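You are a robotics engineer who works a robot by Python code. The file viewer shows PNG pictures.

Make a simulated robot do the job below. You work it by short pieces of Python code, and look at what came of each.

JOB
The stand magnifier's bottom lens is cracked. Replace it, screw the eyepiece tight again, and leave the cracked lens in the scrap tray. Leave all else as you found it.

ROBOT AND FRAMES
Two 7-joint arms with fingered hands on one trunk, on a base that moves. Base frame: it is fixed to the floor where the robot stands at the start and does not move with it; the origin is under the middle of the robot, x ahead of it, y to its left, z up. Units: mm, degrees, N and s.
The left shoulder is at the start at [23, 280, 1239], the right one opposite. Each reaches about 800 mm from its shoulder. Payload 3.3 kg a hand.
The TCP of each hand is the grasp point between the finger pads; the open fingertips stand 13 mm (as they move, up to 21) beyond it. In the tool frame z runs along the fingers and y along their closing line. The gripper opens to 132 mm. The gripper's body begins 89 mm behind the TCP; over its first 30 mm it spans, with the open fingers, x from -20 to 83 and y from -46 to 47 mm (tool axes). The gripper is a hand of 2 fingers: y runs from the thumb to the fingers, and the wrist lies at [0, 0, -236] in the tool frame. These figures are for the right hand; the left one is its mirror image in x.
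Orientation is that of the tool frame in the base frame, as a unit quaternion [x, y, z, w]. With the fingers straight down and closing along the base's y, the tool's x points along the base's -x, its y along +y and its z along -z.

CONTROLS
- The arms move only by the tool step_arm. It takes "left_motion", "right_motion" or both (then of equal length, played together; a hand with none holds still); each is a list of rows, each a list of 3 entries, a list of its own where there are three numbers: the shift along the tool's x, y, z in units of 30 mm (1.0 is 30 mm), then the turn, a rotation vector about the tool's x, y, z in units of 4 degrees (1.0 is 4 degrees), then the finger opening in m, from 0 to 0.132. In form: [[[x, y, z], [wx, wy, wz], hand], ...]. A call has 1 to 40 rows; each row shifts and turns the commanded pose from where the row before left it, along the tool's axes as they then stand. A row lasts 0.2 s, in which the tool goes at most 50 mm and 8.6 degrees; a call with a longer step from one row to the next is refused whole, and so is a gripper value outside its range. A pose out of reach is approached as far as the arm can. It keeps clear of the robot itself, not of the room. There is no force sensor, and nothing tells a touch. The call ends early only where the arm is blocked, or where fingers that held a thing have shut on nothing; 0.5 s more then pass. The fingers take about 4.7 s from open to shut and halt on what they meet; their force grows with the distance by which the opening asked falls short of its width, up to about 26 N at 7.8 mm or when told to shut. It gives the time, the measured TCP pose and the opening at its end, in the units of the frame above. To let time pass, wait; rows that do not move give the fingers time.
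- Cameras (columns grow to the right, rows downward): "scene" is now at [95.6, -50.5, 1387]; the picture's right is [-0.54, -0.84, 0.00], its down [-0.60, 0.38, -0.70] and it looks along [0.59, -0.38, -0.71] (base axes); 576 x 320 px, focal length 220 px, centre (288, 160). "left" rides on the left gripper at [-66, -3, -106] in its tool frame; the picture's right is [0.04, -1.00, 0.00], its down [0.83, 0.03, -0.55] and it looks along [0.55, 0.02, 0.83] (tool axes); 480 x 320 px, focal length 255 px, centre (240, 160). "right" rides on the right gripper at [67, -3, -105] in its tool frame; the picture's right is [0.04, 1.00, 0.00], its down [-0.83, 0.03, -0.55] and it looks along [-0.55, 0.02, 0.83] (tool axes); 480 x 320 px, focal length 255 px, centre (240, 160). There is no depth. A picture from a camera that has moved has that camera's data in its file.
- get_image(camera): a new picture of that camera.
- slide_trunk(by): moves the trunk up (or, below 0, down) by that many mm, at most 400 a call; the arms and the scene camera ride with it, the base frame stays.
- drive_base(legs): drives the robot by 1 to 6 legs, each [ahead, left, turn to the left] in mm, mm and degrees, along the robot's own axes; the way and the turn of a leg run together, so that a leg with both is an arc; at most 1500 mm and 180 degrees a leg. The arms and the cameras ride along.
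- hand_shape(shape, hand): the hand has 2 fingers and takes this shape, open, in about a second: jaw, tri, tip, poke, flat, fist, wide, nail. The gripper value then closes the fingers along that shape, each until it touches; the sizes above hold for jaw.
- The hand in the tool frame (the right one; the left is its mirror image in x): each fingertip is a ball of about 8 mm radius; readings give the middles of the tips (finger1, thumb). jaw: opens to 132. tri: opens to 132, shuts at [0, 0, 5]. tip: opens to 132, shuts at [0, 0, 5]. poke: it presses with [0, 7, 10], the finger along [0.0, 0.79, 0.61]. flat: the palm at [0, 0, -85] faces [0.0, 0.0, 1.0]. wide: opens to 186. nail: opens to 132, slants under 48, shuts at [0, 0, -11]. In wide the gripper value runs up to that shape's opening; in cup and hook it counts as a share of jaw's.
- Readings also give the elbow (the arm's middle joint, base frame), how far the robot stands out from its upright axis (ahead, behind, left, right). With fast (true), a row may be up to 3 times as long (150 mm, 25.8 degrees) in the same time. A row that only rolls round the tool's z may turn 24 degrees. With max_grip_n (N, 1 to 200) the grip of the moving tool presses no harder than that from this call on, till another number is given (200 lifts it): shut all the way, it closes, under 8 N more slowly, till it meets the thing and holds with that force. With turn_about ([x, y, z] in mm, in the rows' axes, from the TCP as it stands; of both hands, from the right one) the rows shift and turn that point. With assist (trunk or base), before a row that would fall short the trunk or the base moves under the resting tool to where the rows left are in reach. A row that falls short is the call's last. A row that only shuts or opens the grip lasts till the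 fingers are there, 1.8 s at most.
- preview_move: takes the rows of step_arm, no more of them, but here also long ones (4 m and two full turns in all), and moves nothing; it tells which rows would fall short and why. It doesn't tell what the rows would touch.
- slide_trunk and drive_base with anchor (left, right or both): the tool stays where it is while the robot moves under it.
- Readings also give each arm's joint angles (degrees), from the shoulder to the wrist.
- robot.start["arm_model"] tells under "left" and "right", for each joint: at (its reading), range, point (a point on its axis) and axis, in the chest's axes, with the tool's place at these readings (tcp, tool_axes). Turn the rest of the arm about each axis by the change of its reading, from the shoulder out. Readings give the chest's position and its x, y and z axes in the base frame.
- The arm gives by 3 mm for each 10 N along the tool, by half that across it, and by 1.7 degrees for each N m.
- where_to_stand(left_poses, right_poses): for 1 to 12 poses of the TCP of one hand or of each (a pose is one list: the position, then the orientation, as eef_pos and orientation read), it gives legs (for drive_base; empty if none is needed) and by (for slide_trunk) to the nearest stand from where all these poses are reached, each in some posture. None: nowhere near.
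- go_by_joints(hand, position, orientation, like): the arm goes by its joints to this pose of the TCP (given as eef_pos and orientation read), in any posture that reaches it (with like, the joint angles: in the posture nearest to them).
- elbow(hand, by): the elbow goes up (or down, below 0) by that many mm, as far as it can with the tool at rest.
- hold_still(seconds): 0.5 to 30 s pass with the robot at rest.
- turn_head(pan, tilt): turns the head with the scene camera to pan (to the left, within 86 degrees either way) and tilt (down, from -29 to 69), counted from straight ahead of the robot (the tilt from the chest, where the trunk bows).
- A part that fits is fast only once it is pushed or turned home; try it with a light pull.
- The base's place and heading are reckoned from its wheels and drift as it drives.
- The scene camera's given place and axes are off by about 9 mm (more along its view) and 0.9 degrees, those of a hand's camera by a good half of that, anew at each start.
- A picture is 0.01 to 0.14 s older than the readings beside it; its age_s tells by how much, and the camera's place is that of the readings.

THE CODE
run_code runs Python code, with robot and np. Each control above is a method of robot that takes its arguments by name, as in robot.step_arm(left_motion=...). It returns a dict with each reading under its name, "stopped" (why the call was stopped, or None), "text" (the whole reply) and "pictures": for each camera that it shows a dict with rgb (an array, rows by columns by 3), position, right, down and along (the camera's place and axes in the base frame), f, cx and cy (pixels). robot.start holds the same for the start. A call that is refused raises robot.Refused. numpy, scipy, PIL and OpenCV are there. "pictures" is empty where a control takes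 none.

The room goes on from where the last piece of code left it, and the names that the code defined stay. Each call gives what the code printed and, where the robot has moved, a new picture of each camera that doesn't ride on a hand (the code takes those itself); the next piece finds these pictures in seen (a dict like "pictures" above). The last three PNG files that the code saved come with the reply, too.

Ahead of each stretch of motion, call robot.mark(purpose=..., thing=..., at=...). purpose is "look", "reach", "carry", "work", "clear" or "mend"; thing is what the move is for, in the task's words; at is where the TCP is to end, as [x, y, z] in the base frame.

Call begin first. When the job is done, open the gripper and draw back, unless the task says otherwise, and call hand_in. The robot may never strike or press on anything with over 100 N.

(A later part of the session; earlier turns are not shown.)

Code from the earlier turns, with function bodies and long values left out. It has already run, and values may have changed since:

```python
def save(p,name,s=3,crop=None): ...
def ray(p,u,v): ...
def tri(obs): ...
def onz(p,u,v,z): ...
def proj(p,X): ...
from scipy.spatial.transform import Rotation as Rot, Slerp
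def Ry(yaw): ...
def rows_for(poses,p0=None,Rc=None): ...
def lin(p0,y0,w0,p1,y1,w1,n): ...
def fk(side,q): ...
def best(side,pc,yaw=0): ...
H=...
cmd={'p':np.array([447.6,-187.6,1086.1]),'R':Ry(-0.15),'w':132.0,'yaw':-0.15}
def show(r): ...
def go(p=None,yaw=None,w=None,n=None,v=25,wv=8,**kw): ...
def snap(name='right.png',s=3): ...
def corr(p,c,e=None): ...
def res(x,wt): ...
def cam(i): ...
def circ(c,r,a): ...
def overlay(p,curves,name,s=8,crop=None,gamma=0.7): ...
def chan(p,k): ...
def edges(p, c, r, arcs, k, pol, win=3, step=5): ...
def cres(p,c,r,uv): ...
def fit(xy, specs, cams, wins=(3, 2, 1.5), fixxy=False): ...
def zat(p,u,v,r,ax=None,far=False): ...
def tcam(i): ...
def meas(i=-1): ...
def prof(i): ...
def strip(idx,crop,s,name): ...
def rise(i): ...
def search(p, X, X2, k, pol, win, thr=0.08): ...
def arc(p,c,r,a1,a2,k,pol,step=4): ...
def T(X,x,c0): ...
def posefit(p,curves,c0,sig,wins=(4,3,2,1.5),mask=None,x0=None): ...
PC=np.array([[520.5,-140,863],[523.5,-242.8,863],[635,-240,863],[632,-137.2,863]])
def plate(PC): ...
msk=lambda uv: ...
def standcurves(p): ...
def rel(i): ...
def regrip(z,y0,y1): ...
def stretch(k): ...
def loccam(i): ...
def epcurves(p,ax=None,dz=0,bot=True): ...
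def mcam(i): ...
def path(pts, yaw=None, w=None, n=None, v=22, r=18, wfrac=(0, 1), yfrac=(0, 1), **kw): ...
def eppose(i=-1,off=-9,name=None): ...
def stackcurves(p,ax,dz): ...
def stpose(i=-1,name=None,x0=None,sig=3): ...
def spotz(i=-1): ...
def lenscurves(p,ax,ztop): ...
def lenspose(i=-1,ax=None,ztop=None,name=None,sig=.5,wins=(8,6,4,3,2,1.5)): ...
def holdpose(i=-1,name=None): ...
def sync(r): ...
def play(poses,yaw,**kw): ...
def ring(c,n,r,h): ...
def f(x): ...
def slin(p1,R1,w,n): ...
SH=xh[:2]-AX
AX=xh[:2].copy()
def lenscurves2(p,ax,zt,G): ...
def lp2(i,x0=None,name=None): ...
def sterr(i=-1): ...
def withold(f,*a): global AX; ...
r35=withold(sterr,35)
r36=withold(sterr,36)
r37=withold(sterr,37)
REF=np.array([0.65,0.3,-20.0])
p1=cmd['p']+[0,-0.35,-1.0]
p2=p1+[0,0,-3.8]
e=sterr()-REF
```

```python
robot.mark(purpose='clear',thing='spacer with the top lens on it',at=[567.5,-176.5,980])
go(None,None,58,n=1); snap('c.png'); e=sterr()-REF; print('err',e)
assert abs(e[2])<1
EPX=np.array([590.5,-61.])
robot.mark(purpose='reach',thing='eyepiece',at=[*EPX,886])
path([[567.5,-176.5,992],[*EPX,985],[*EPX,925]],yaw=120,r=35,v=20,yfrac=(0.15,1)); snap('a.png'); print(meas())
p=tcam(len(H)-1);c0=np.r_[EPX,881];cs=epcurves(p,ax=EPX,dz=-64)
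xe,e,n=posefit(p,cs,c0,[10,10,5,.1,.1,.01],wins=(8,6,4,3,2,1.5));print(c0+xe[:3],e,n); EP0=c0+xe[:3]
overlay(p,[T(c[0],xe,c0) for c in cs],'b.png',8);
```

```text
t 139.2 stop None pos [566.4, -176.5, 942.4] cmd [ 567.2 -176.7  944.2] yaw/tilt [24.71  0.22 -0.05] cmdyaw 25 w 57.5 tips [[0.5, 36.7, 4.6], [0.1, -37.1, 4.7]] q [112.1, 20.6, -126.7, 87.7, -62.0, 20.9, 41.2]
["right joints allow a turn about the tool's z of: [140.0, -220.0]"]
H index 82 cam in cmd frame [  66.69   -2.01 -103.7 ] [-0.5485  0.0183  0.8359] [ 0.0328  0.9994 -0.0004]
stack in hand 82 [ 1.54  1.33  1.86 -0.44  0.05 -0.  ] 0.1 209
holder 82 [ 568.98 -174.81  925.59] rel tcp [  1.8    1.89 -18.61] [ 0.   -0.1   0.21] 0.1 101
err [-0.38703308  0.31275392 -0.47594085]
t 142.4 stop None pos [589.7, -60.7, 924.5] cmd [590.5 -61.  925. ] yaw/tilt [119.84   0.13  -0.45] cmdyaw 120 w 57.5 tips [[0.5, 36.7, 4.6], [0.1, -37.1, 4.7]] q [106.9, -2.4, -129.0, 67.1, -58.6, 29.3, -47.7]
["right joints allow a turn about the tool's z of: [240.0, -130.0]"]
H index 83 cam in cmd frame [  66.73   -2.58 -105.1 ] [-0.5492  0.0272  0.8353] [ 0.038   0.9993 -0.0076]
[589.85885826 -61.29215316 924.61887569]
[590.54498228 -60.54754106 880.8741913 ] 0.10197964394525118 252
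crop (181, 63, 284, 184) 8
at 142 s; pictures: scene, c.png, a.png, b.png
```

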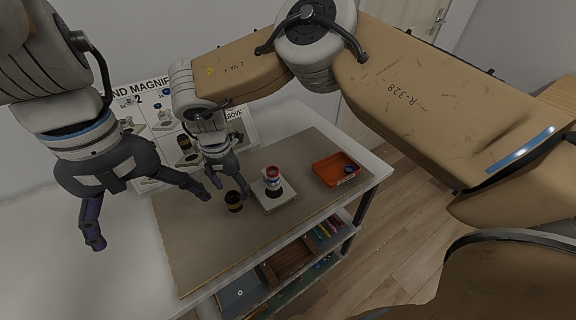

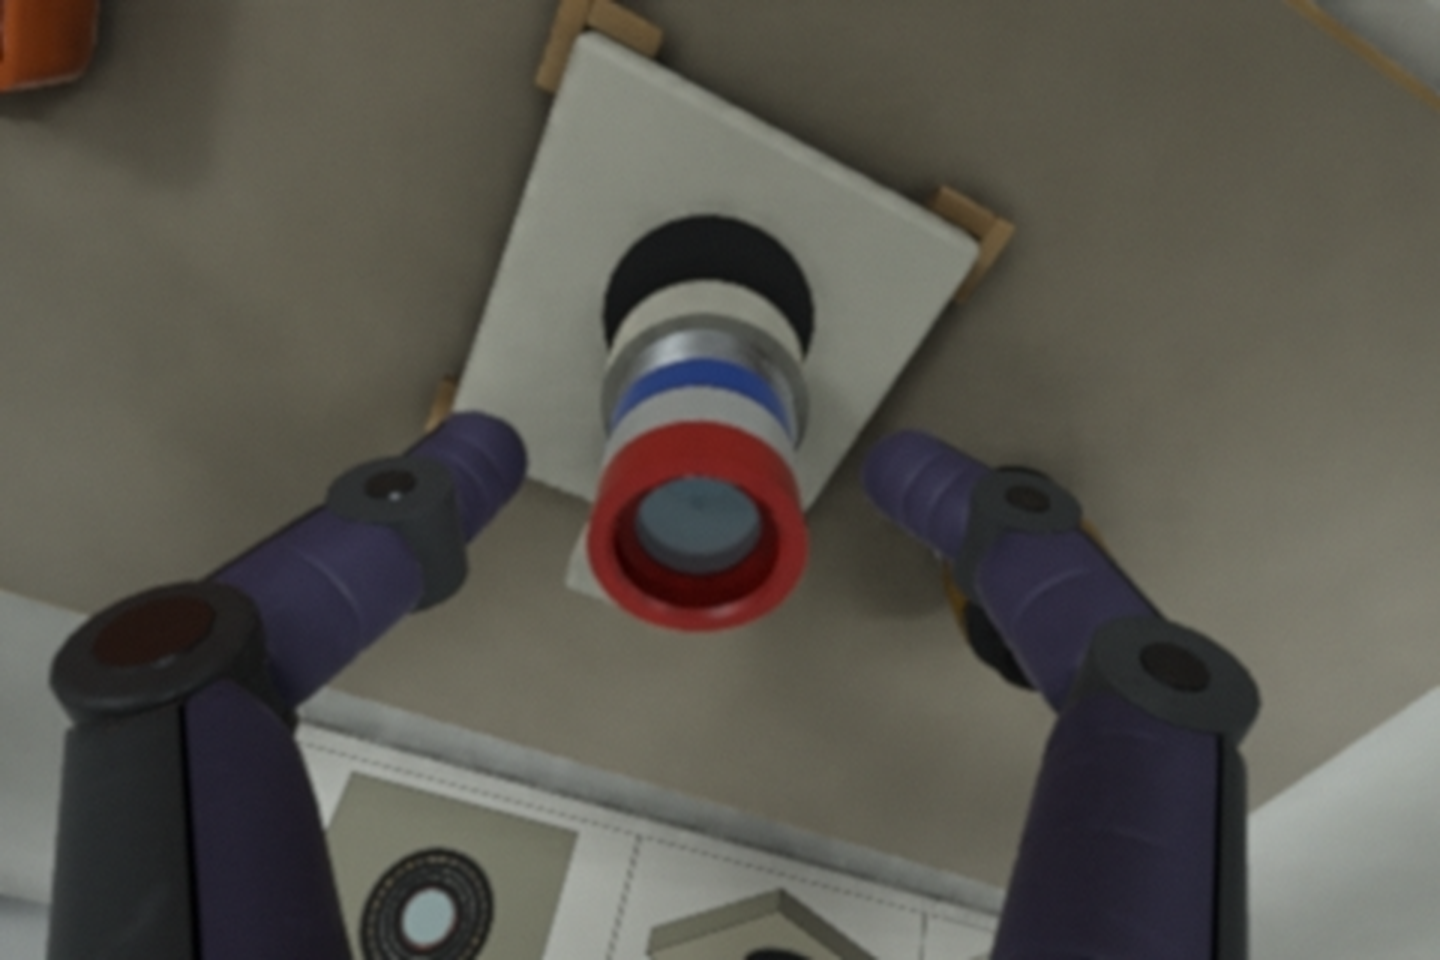

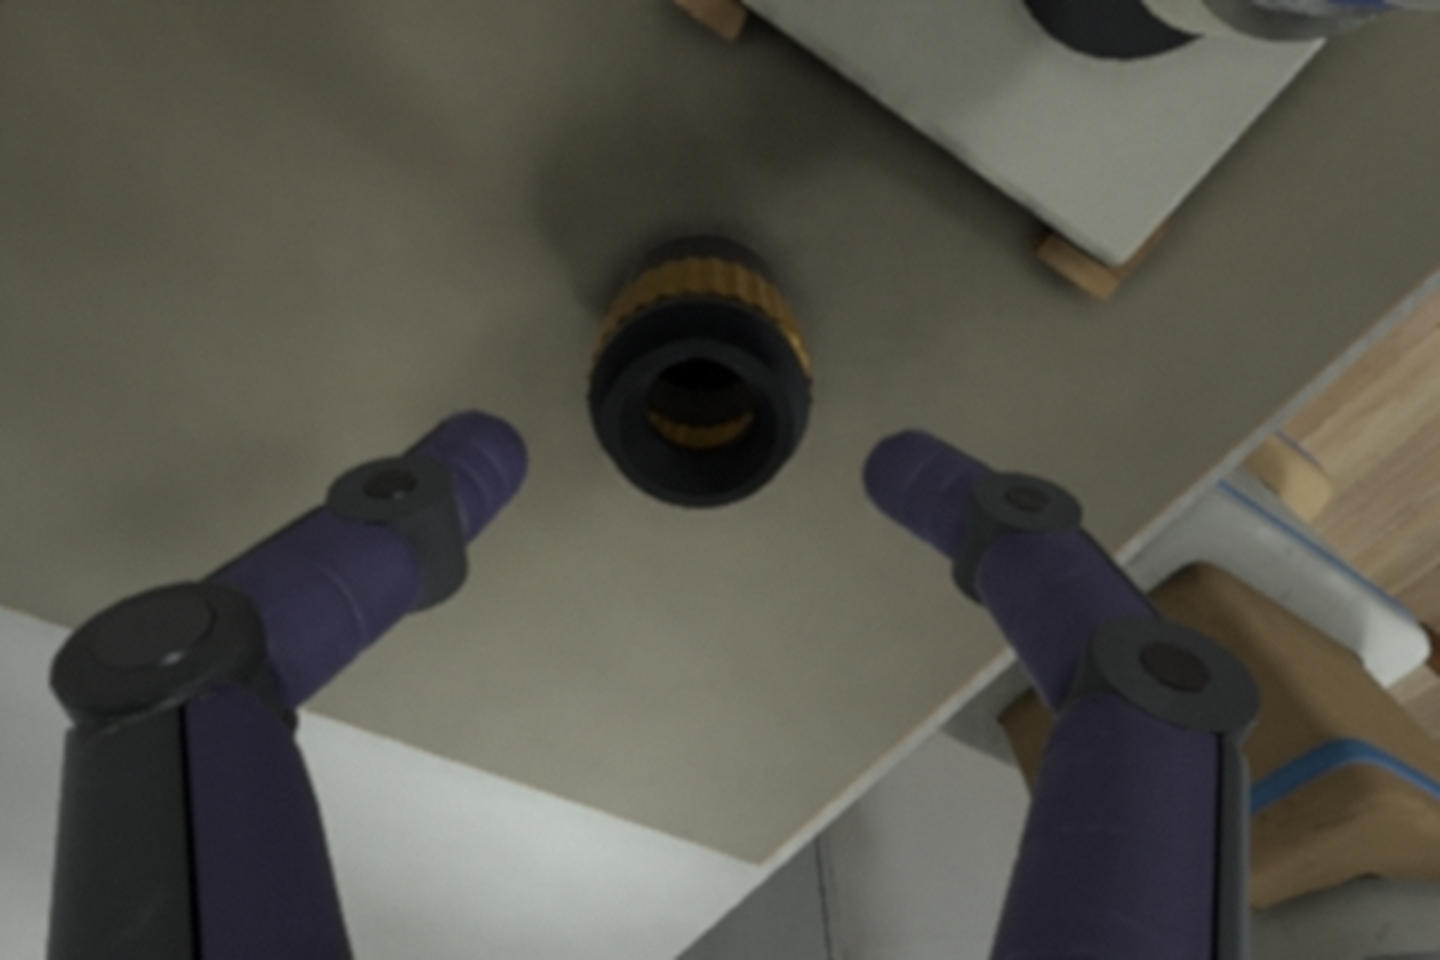

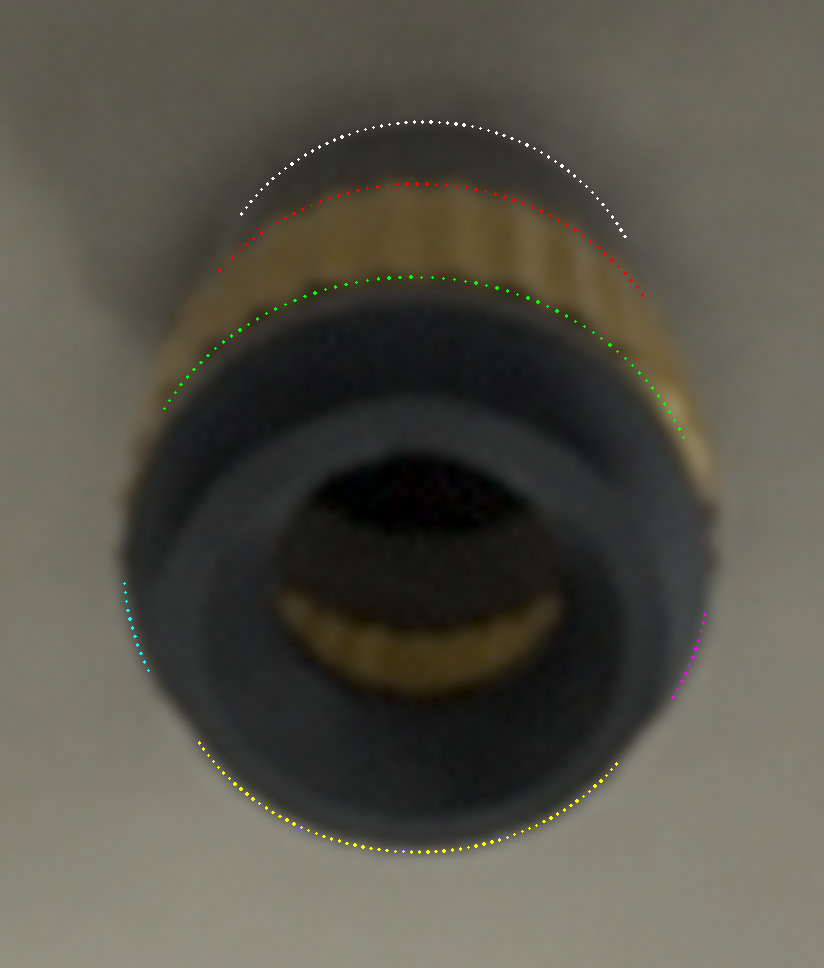

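```python
er=np.mean([(Rot.from_quat(H[i]['q'])*H[i]['cR'].inv()).as_rotvec(degrees=True) for i in range(74,len(H))],0); print(er)
cmd['R']=Rot.from_rotvec(er,degrees=True)*cmd['R']
go([EP0[0]+0.3,EP0[1]+0.1,887],None,52,n=4); snap('a.png'); xe=eppose(off=-1); print(meas())
tgt=cmd['R'].apply([0,0.5,0])+[0,0,-1]
if np.abs((xe[:3]-tgt)[:2]).max()>1.5:
    go(cmd['p']+(xe[:3]-tgt)*0.9,None,None,n=1); snap('a.png'); xe=eppose(off=-1)
go(cmd['p']+(xe[:3]-tgt)*[.7,.7,0],None,0,n=1,max_grip_n=200); snap('a.png'); xe=eppose(off=-1,name='b.png')
```

```text
[-0.03571406  0.3122013  -0.25876328]
t 143.7 stop None pos [590.8, -59.6, 885.6] cmd [590.8 -60.4 887. ] yaw/tilt [119.84   0.    -0.  ] cmdyaw 120 w 51.4 tips [[-0.2, 34.0, 5.3], [0.1, -34.1, 5.1]] q [101.6, -2.8, -130.4, 64.9, -55.7, 26.0, -47.9]
["right joints allow a turn about the tool's z of: [240.0, -130.0]"]
H index 84 cam in cmd frame [  66.6    -2.26 -103.9 ] [-0.5535  0.0201  0.8326] [0.0377 0.9993 0.0009]
ep in hand 84 [-0.4   0.15 -0.1   0.15  0.03  0.  ] 0.1 252
[590.52875235 -60.07520801 885.75      ]
t 145.5 stop None pos [590.7, -59.8, 885.7] cmd [590.9 -60.2 887. ] yaw/tilt [119.84   0.04   0.16] cmdyaw 120 w 40.6 tips [[-0.4, 28.8, 5.5], [0.3, -27.1, 3.7]] q [101.7, -2.7, -130.3, 65.0, -55.7, 25.9, -47.8]
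["right joints allow a turn about the tool's z of: [240.0, -130.0]"]
H index 85 cam in cmd frame [  67.05   -1.86 -104.  ] [-0.5538  0.0193  0.8324] [0.0375 0.9994 0.0019]
ep in hand 85 [-1.15 -0.39  0.46  0.37 -0.44  0.  ] 0.19 252
crop (150, 45, 320, 230) 5
at 145 s; pictures: scene, a.png, b.png
```

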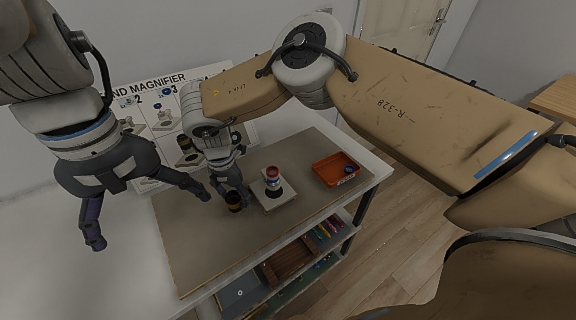

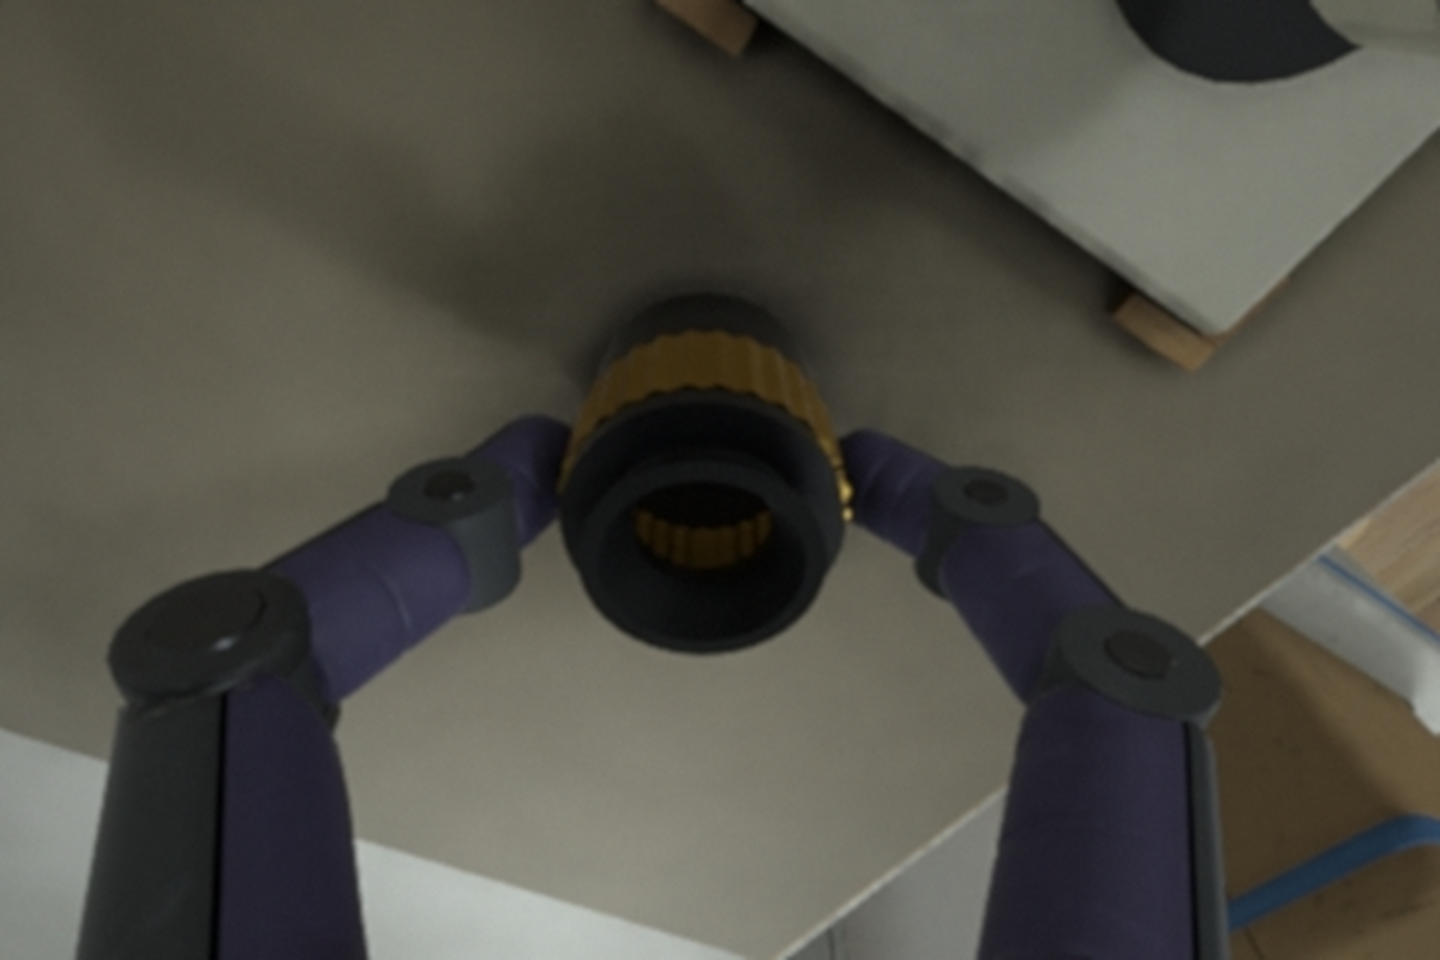

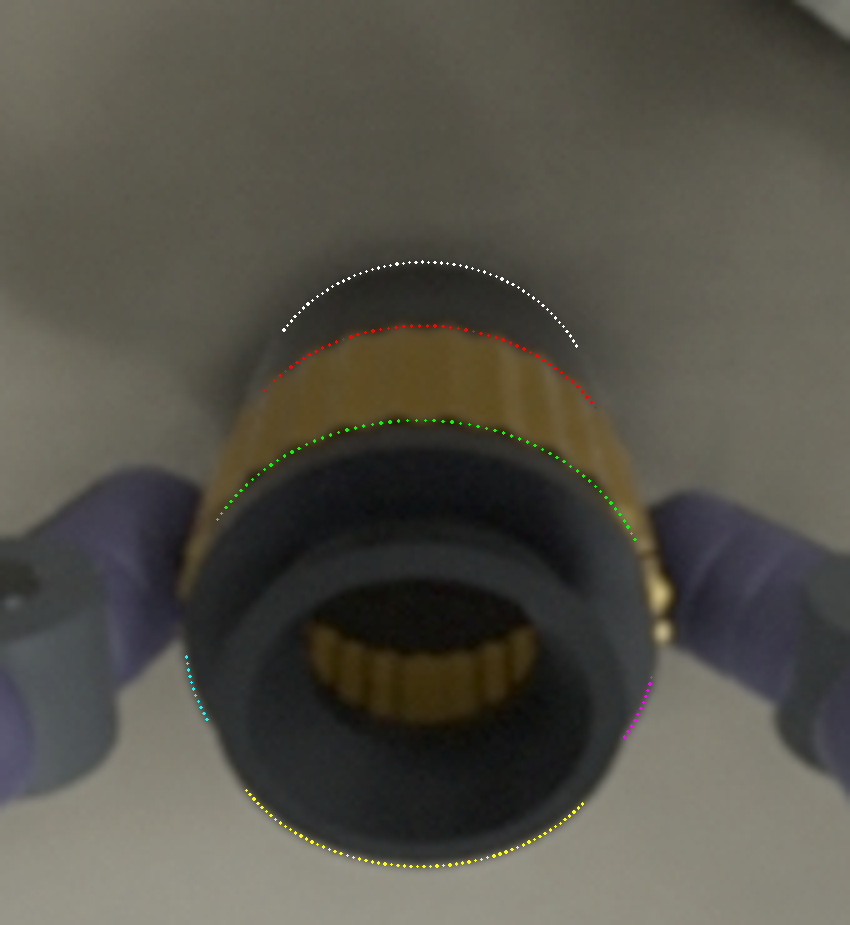

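```python
AXn=np.array([568.3,-175.4])
offT=cmd['R'].inv().apply(xe[:3]); print(offT)
tx=AXn-Ry(230).apply(offT)[:2]; print(tx)
robot.mark(purpose='carry',thing='eyepiece',at=[*tx,954])
path([[590,-63,975],[580,-115,1014],[*tx,1014],[*tx,1000.5]],yaw=230,r=30,v=15,yfrac=(0.1,0.9)); snap('a.png'); print(meas())
def holdpose2(i,name=None):
    i=i%len(H);p=tcam(i);c0=np.r_[AX,925]
    a0=np.degrees(np.arctan2(*(p['position'][:2]-AX)[::-1]))
    cs=[arc(p,[*AX,864.1],26.6,-84,84,'g',1,2),arc(p,[*AX,892.8],21.14,-60,60,'g',-1,2),arc(p,[*AX,912.9],20.92,-60,60,'g',1,2)]
    out=[]
    for c,lim in zip(cs,(15,28,28)):
        an=np.degrees(np.arctan2(c[0][:,1]-AX[1],c[0][:,0]-AX[0]));ok=(an>lim)|(an<-50) if a0>0 else (an<-lim)|(an>50)
        out.append((c[0][ok],c[1][ok],c[2],c[3]))
    xs,e,n=posefit(p,out,c0,[10,10,1.5,.1,.1,.1]);print('holder',i,np.round(c0+xs[:3],2),'rel tcp',np.round(c0+xs[:3]-H[i]['cp'],2),np.round(xs[3:],2),round(e,2),n)
    if name: overlay(p,[T(c[0],xs,c0) for c in out],name,12)
    return c0+xs[:3]-H[i]['cp']
def eperr(i=-1,name=None):
    i=i%len(H);xe=eppose(i,off=0);h=holdpose2(i,name);tip=xe[:3]+Rot.from_rotvec(np.radians(xe[3:])).apply([0,0,-32])+[0,0,-5]
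    e=h+[0,0,-12]-tip;print('  err',np.round(e,2));return e
for i in (9,20,23): withold(eperr,i)
e=eperr(name='b.png')
```

```text
[-0.23468583  1.19223913 -0.4556923 ]
[ 567.53754499 -174.45386368]
t 150.0 stop None pos [565.3, -174.7, 996.5] cmd [ 567.5 -174.5 1000.5] yaw/tilt [-130.2    -0.05   -0.1 ] cmdyaw 230 w 40.6 tips [[-0.4, 28.8, 5.5], [0.3, -27.1, 3.7]] q [123.2, 17.7, -133.3, 90.1, -57.7, 30.3, -160.6]
["right joints allow a turn about the tool's z of: [340.0, -10.0]"]
H index 86 cam in cmd frame [  67.26   -3.62 -102.2 ] [-0.5548  0.0221  0.8317] [ 0.0383  0.9993 -0.001 ]
[ 566.28086516 -174.22362162  997.13095217]
ep in hand 9 [ 0.53  0.43 -0.93  0.76 -0.32  0.  ] 0.2 252
holder 9 [ 569.11 -189.45  927.21] rel tcp [  1.31   0.75 -25.29] [ 0.16 -0.09 -0.  ] 0.11 142
  err [ 0.61 -0.11  0.64]
ep in hand 20 [ 0.63  0.63 -1.4   1.07 -0.58 -0.  ] 0.17 239
holder 20 [ 568.17 -189.86  927.78] rel tcp [  0.37   0.34 -29.22] [ 0.07  0.04 -0.  ] 0.1 142
  err [-0.59 -0.88 -2.83]
ep in hand 23 [ 0.85  0.78 -0.32  1.3  -0.8  -0.  ] 0.13 225
holder 23 [ 568.25 -190.02  927.72] rel tcp [  0.45   0.18 -29.58] [0.02 0.02 0.  ] 0.1 142
  err [-0.85 -1.32 -4.28]
ep in hand 86 [ 0.85 -0.98  0.56  0.32  0.47 -0.  ] 0.2 226
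holder 86 [ 568.88 -174.88  929.44] rel tcp [  1.34  -0.42 -71.06] [ 0.06 -0.01 -0.  ] 0.1 144
crop (193, 37, 270, 102) 12
  err [  0.75   0.38 -46.62]
at 150 s; pictures: scene, a.png, b.png
```

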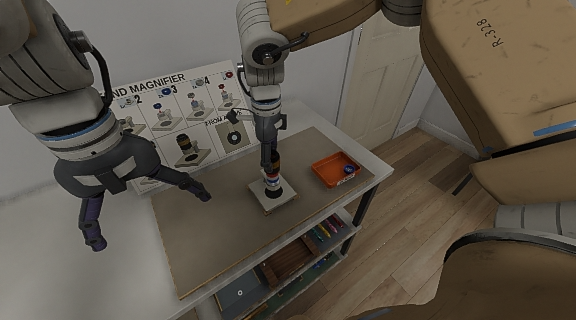

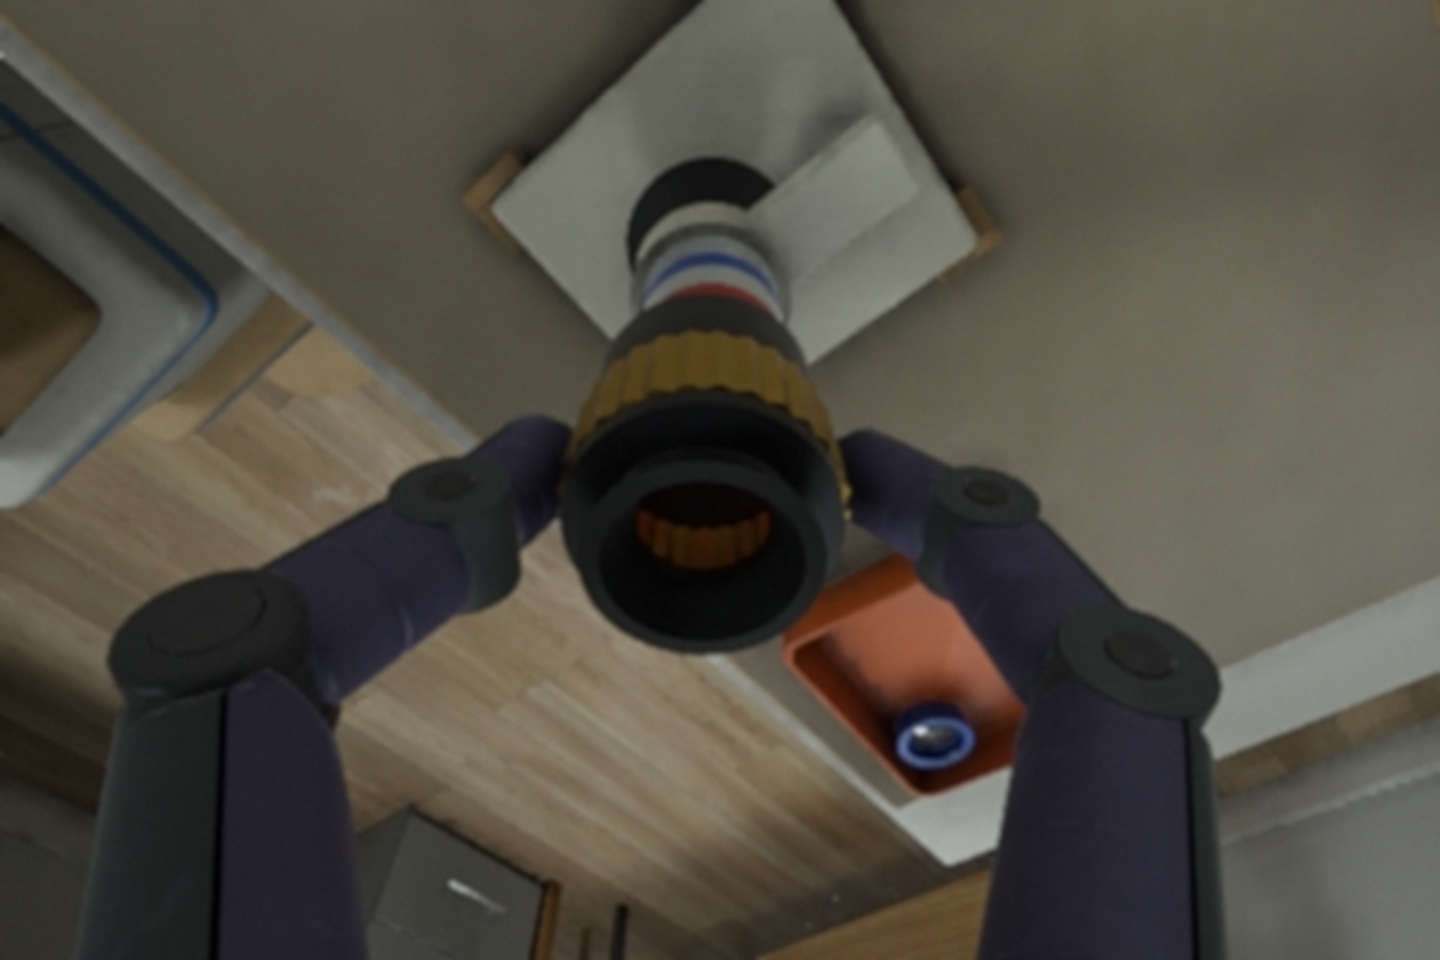

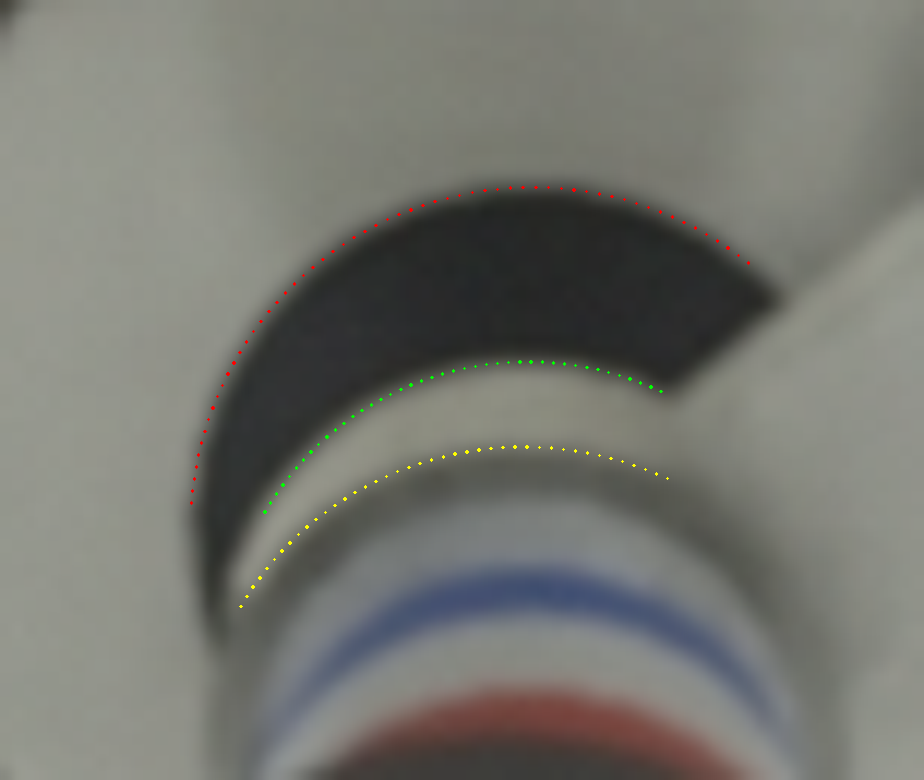

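```python
p1=cmd['p']+[0.5,0.1,-1.5];p2=p1+[0,0,-9]
play(lin(cmd['p'],230,0,p1,230,0,1)+lin(p1,230,0,p2,230,0,4),230); snap('a.png'); e=eperr(); print(meas()); xe=eppose(off=0)
if abs(xe[2]-0.5)<0.7 and np.abs(xe[3:5]).max()<1.6:
    go(cmd['p']+[0,0,-22],n=6); snap('a.png'); e=eperr(); print(meas())
strip([86,len(H)-2,len(H)-1],(185,45,285,220),6,'c.png')
```

```text
t 151.3 stop None pos [567.3, -175.0, 987.5] cmd [ 568.  -174.4  990. ] yaw/tilt [-130.2    -0.05   -0.1 ] cmdyaw 230 w 40.6 tips [[-0.4, 28.8, 5.5], [0.3, -27.1, 3.7]] q [122.1, 17.8, -133.5, 90.1, -57.1, 29.2, -160.4]
["right joints allow a turn about the tool's z of: [340.0, -10.0]"]
H index 87 cam in cmd frame [  65.96   -4.09 -104.  ] [-0.5547  0.0225  0.8317] [ 0.0386  0.9992 -0.0011]
ep in hand 87 [ 0.75 -0.99  0.53  0.15  0.73 -0.  ] 0.19 249
holder 87 [ 569.2  -174.5   927.88] rel tcp [  1.17  -0.15 -62.12] [ 0.07 -0.01 -0.  ] 0.1 142
  err [  0.82   0.77 -37.66]
[ 566.93086516 -174.67362162  988.28095217]
ep in hand 87 [ 0.75 -0.99  0.53  0.15  0.73 -0.  ] 0.19 249
t 152.8 stop None pos [568.6, -174.9, 965.8] cmd [ 568.  -174.4  968. ] yaw/tilt [-130.2     0.06   -0.15] cmdyaw 230 w 40.6 tips [[-0.4, 28.8, 5.5], [0.3, -27.1, 3.7]] q [119.1, 17.5, -134.0, 89.4, -55.6, 26.8, -160.2]
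["right joints allow a turn about the tool's z of: [340.0, -10.0]"]
H index 88 cam in cmd frame [  66.69   -2.75 -103.1 ] [-0.5557  0.0236  0.831 ] [ 0.0376  0.9993 -0.0033]
ep in hand 88 [ 0.8  -0.98  0.6  -0.03  0.54 -0.  ] 0.2 249
holder 88 [ 567.43 -175.18  926.5 ] rel tcp [ -0.61  -0.83 -41.5 ] [0.29 0.   0.  ] 0.09 142
  err [ -1.1    0.17 -17.11]
[ 568.23567665 -174.81773952  966.04038816]
at 153 s; pictures: scene, a.png, c.png
```

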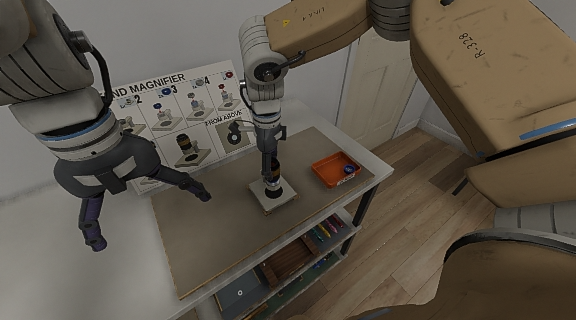

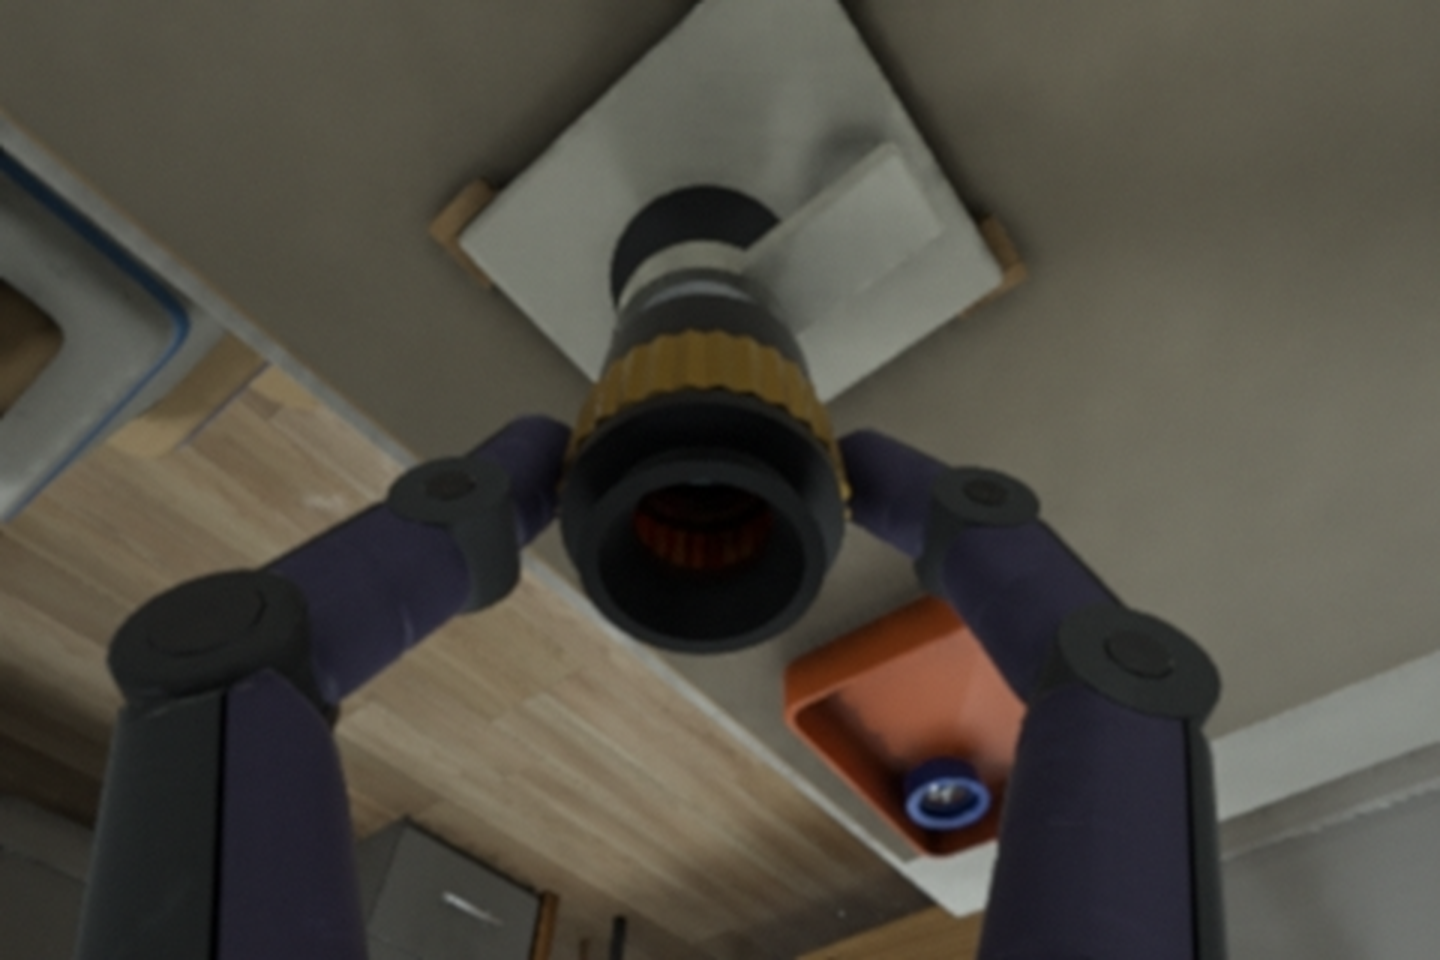

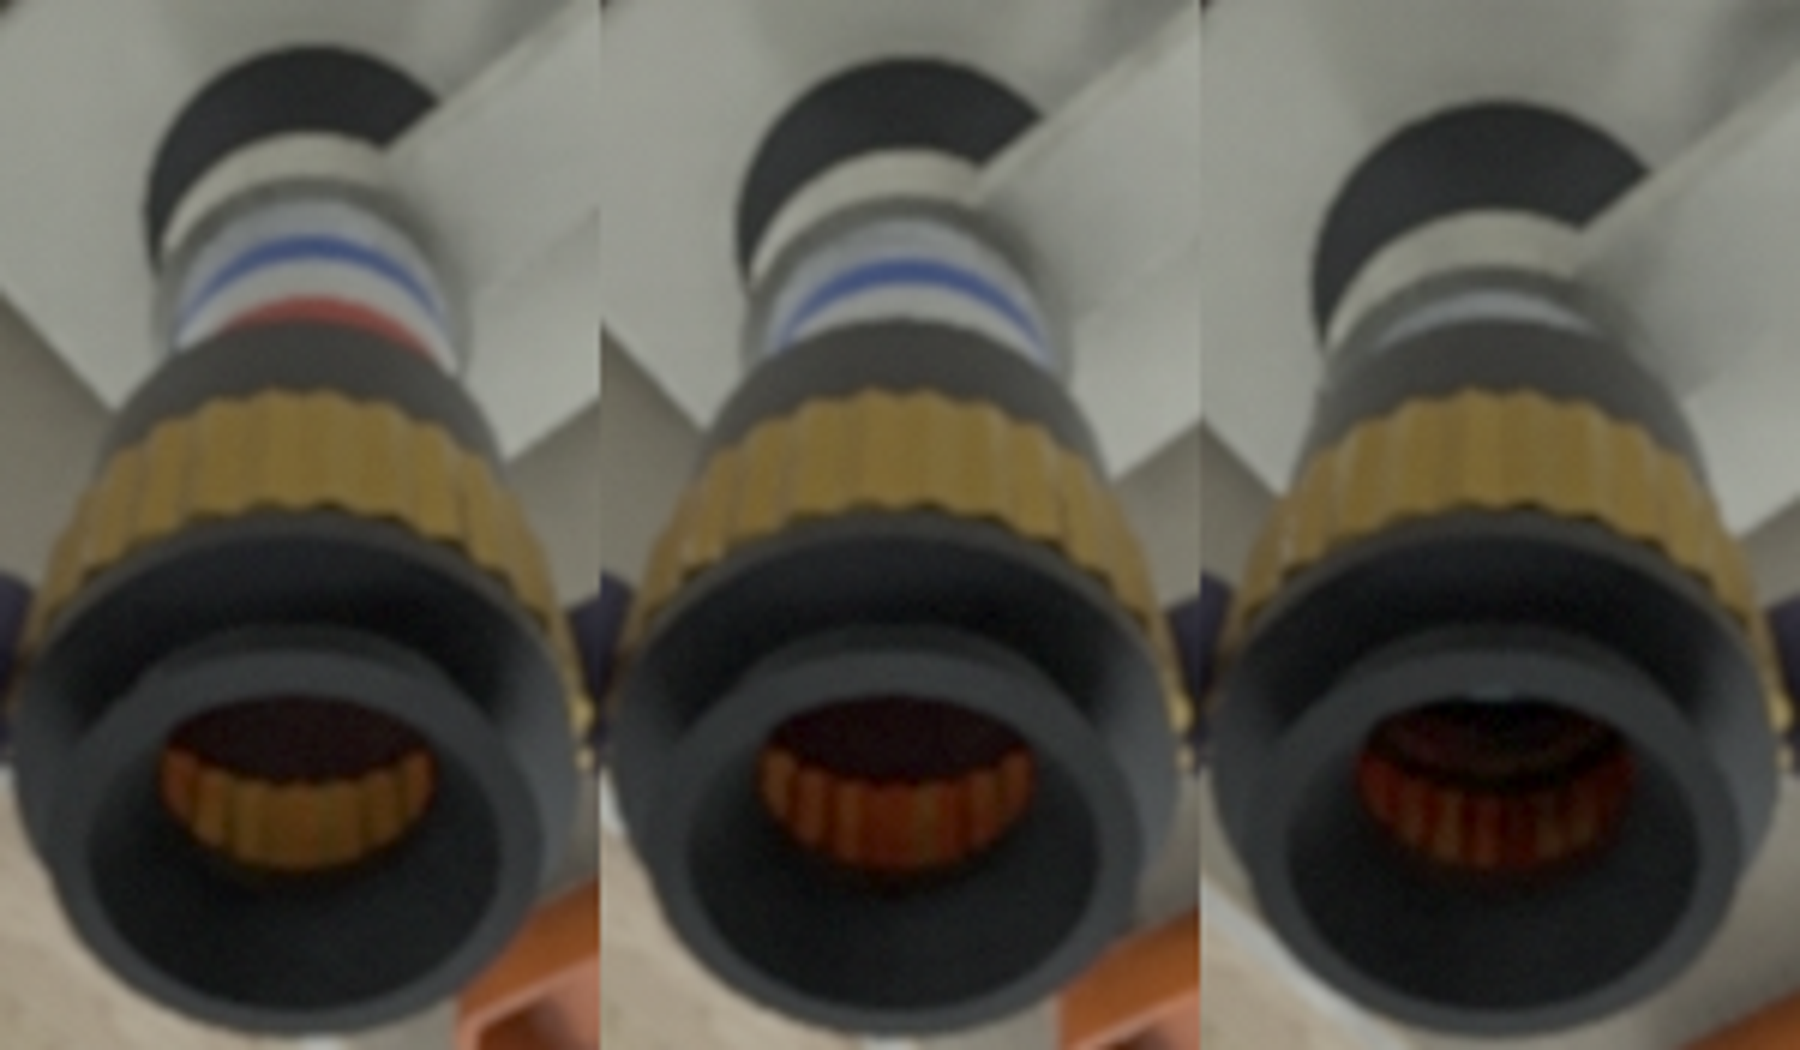

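```python
import inspect
print(cmd)
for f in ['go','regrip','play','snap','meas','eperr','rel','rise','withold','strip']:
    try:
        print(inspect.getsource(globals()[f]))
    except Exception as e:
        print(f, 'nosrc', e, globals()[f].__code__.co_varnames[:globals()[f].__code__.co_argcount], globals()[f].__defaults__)
print(AX, AXn, len(H))
snap('cur')
print(eperr(len(H)-1))
```

```text
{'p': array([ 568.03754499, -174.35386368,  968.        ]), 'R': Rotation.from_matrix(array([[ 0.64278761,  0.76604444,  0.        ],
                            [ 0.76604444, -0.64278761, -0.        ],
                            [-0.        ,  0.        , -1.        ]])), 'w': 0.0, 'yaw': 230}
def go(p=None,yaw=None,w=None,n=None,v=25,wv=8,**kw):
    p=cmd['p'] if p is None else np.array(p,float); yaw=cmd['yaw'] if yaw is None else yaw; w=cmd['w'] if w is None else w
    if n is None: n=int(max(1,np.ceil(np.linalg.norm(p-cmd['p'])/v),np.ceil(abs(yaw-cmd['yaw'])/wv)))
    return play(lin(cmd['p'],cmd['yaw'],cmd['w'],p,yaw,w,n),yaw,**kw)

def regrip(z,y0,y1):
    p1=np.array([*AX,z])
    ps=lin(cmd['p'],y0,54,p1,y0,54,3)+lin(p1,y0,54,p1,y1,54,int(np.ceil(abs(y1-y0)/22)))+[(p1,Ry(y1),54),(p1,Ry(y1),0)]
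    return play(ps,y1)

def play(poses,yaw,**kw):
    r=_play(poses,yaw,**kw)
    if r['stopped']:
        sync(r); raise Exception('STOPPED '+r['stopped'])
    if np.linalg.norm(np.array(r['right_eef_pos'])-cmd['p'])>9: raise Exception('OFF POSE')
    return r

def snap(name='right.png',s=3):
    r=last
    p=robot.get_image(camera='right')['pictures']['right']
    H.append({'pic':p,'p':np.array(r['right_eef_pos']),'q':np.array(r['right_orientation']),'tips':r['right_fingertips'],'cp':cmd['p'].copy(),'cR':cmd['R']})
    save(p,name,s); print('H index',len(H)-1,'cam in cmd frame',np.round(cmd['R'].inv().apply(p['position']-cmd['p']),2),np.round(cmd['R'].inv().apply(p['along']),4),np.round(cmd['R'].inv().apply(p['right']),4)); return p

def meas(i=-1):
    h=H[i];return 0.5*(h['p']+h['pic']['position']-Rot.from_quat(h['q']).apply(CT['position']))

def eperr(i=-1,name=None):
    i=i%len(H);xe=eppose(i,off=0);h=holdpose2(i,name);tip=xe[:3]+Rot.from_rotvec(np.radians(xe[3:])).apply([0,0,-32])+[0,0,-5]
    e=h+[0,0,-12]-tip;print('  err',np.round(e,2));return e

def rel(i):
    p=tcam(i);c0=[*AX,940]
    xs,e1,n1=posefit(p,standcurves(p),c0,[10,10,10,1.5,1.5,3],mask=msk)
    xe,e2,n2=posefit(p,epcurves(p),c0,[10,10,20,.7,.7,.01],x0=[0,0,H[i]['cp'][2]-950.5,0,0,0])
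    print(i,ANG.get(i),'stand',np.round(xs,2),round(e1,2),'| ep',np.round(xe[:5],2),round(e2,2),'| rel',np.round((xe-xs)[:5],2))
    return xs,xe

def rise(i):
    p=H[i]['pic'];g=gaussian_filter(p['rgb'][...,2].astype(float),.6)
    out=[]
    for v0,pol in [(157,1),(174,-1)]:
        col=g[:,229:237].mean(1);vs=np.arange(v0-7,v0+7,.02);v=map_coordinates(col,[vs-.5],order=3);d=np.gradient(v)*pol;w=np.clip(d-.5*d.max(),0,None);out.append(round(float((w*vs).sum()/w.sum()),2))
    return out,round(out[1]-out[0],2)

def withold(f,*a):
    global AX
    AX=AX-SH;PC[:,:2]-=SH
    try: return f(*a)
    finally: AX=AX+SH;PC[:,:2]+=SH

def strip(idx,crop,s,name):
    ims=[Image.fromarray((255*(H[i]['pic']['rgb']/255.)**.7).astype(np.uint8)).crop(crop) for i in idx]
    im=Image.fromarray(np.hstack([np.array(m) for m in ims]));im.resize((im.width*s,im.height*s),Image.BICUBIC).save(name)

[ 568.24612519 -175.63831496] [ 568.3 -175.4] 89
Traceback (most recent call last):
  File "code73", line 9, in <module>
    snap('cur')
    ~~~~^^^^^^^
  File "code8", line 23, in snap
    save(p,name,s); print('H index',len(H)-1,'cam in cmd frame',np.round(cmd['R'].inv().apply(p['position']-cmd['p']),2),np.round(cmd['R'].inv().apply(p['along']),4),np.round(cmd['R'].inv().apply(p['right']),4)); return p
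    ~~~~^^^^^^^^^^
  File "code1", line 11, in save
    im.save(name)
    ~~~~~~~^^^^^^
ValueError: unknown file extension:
at 153 s; pictures: none, as the robot has not moved
```

```python
save(H[-1]['pic'],'right.png',3)
print(len(H)); print(eperr(len(H)-1))
for i in [5,6,7,8,9,11,14,16,18,20,21,22,23]:
    withold(rel,i); print('    rise',rise(i))
```

```text
90
ep in hand 89 [ 0.78 -0.98  0.58  0.06  0.63 -0.  ] 0.2 250
holder 89 [ 567.6  -174.99  927.3 ] rel tcp [ -0.44  -0.63 -40.7 ] [0.19 0.03 0.  ] 0.1 142
  err [ -0.87   0.32 -16.28]
[ -0.86665275   0.31659467 -16.28373826]
5 0 stand [ 0.68  0.38 -0.46  0.1  -0.05 -0.38] 0.11 | ep [ 0.69  0.52 -0.16  0.2  -0.02] 0.2 | rel [0.01 0.14 0.3  0.1  0.03]
    rise ([156.78, 176.58], 19.8)
6 0 stand [ 0.36  0.65 -0.48  0.11 -0.02 -0.55] 0.1 | ep [ 0.39  0.79 -0.17  0.21  0.02] 0.2 | rel [0.04 0.14 0.31 0.1  0.03]
    rise ([156.49, 176.36], 19.87)
7 90 stand [-0.47  0.8   0.85 -0.34  1.24  0.06] 0.24 | ep [-0.55  0.7  -0.15 -0.25  0.18] 0.11 | rel [-0.09 -0.1  -1.    0.1  -1.06]
    rise ([155.84, 174.92], 19.08)
8 203 stand [-0.43 -0.31 -0.18 -0.65 -0.02 -0.06] 0.1 | ep [-0.38 -0.6   0.64 -0.77 -0.04] 0.15 | rel [ 0.04 -0.3   0.82 -0.12 -0.02]
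    rise ([157.12, 175.62], 18.5)
9 330 stand [ 0.12 -0.08  1.26  0.84 -0.98 -0.1 ] 0.18 | ep [ 0.54  0.49  1.56  0.76 -0.29] 0.2 | rel [ 0.42  0.57  0.3  -0.08  0.69]
    rise ([156.82, 175.02], 18.2)
11 330 stand [-0.14  1.06 -0.4   0.01 -0.29  0.14] 0.1 | ep [ 0.03  1.34  0.94  0.57 -0.16] 0.2 | rel [0.17 0.28 1.33 0.55 0.14]
    rise ([154.86, 173.78], 18.92)
14 660 stand [ 0.01 -0.1   3.64  0.16 -0.58 -0.28] 0.29 | ep [ 0.42  0.2   5.09  0.6  -0.29] 0.2 | rel [0.41 0.3  1.45 0.44 0.3 ]
    rise ([156.79, 174.58], 17.79)
16 660 stand [-0.46  0.62 -0.13 -0.02 -0.18 -0.38] 0.1 | ep [-0.26  1.12  2.16  0.79 -0.21] 0.2 | rel [ 0.2   0.49  2.3   0.81 -0.03]
    rise ([155.45, 173.32], 17.87)
18 790 stand [-0.96  0.12  4.07 -0.59  0.11 -0.17] 0.11 | ep [-0.85  0.04  4.64 -0.98  1.02] 0.19 | rel [ 0.11 -0.08  0.57 -0.4   0.9 ]
    rise ([156.39, 173.17], 16.78)
20 None stand [ 0.32  0.27  3.08  0.29 -0.15 -0.53] 0.19 | ep [ 0.68  0.72  5.6   1.06 -0.58] 0.18 | rel [ 0.36  0.45  2.53  0.77 -0.43]
    rise ([155.75, 172.55], 16.8)
21 None stand [ 0.09  0.4   1.11  0.04 -0.28 -0.58] 0.1 | ep [ 0.22  1.11  4.38  1.19 -0.42] 0.19 | rel [ 0.13  0.71  3.27  1.16 -0.15]
    rise ([158.13, 174.51], 16.38)
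22 None stand [-0.93  0.36  4.64 -0.5  -0.11  0.  ] 0.13 | ep [-1.06 -0.    6.26 -0.9   1.08] 0.14 | rel [-0.13 -0.36  1.62 -0.4   1.18]
    rise ([157.49, 173.39], 15.9)
23 None stand [ 0.41  0.25  3.41  0.23 -0.22 -0.41] 0.21 | ep [ 0.92  0.89  6.98  1.29 -0.81] 0.13 | rel [ 0.51  0.64  3.57  1.06 -0.6 ]
    rise ([156.83, 172.52], 15.69)
at 153 s; pictures: right.png
```

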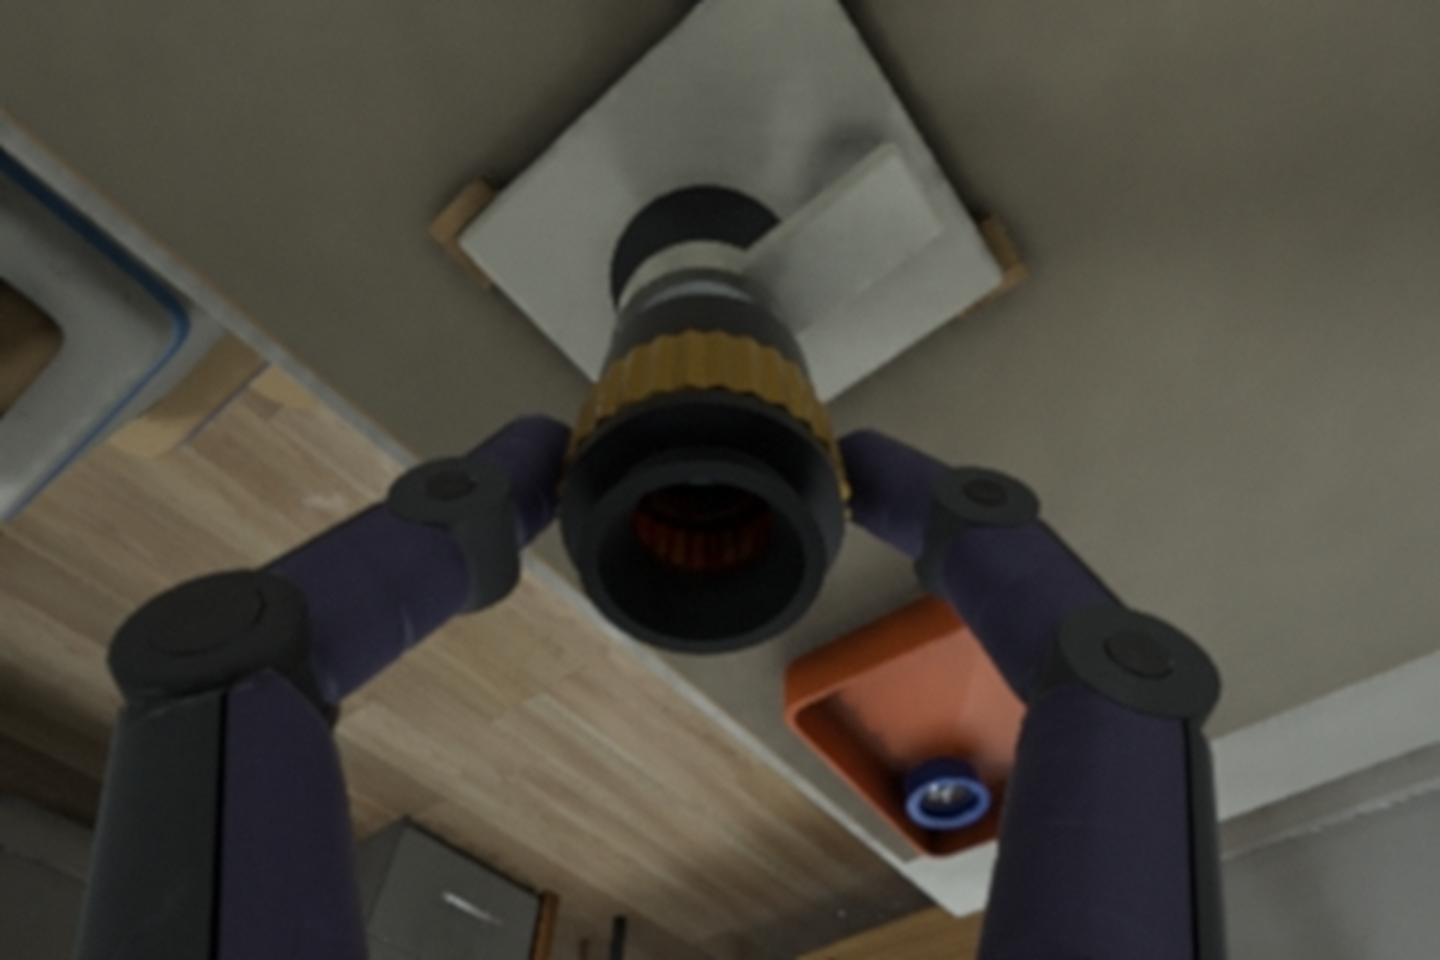

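```python
tgt=np.array([567.3,-174.2,957.5])
robot.mark(purpose='carry',thing='eyepiece',at=[567.3,-174.2,954.5])
ps=lin(cmd['p'],230,0,[567.3,-174.2,964.5],230,0,2)+lin([567.3,-174.2,964.5],230,0,tgt,230,0,5)
play(ps,230)
snap(); i=len(H)-1; eperr(i); rel(i); print(rise(i))
```

```text
t 154.4 stop None pos [566.7, -175.3, 956.4] cmd [ 567.3 -174.2  957.5] yaw/tilt [-130.2    -0.05   -0.1 ] cmdyaw 230 w 40.6 tips [[-0.4, 28.8, 5.5], [0.3, -27.1, 3.7]] q [117.8, 17.7, -134.1, 89.8, -54.9, 25.5, -159.8]
["right joints allow a turn about the tool's z of: [340.0, -10.0]"]
H index 90 cam in cmd frame [  66.98   -2.94 -103.5 ] [-0.5547  0.021   0.8317] [ 0.0357  0.9993 -0.0014]
ep in hand 90 [ 0.71 -0.81  0.67  0.55  1.09 -0.  ] 0.2 209
holder 90 [ 568.69 -174.68  926.94] rel tcp [  1.39  -0.48 -30.56] [ 0.15  0.02 -0.  ] 0.1 144
  err [ 1.28  0.02 -6.24]
90 None stand [ 0.08  0.63  1.33  0.56 -0.35 -0.33] 0.21 | ep [-0.31  0.65  8.17  0.53  1.02] 0.21 | rel [-0.38  0.02  6.83 -0.03  1.37]
([160.01, 169.6], 9.59)
at 154 s; pictures: scene, right.png
```

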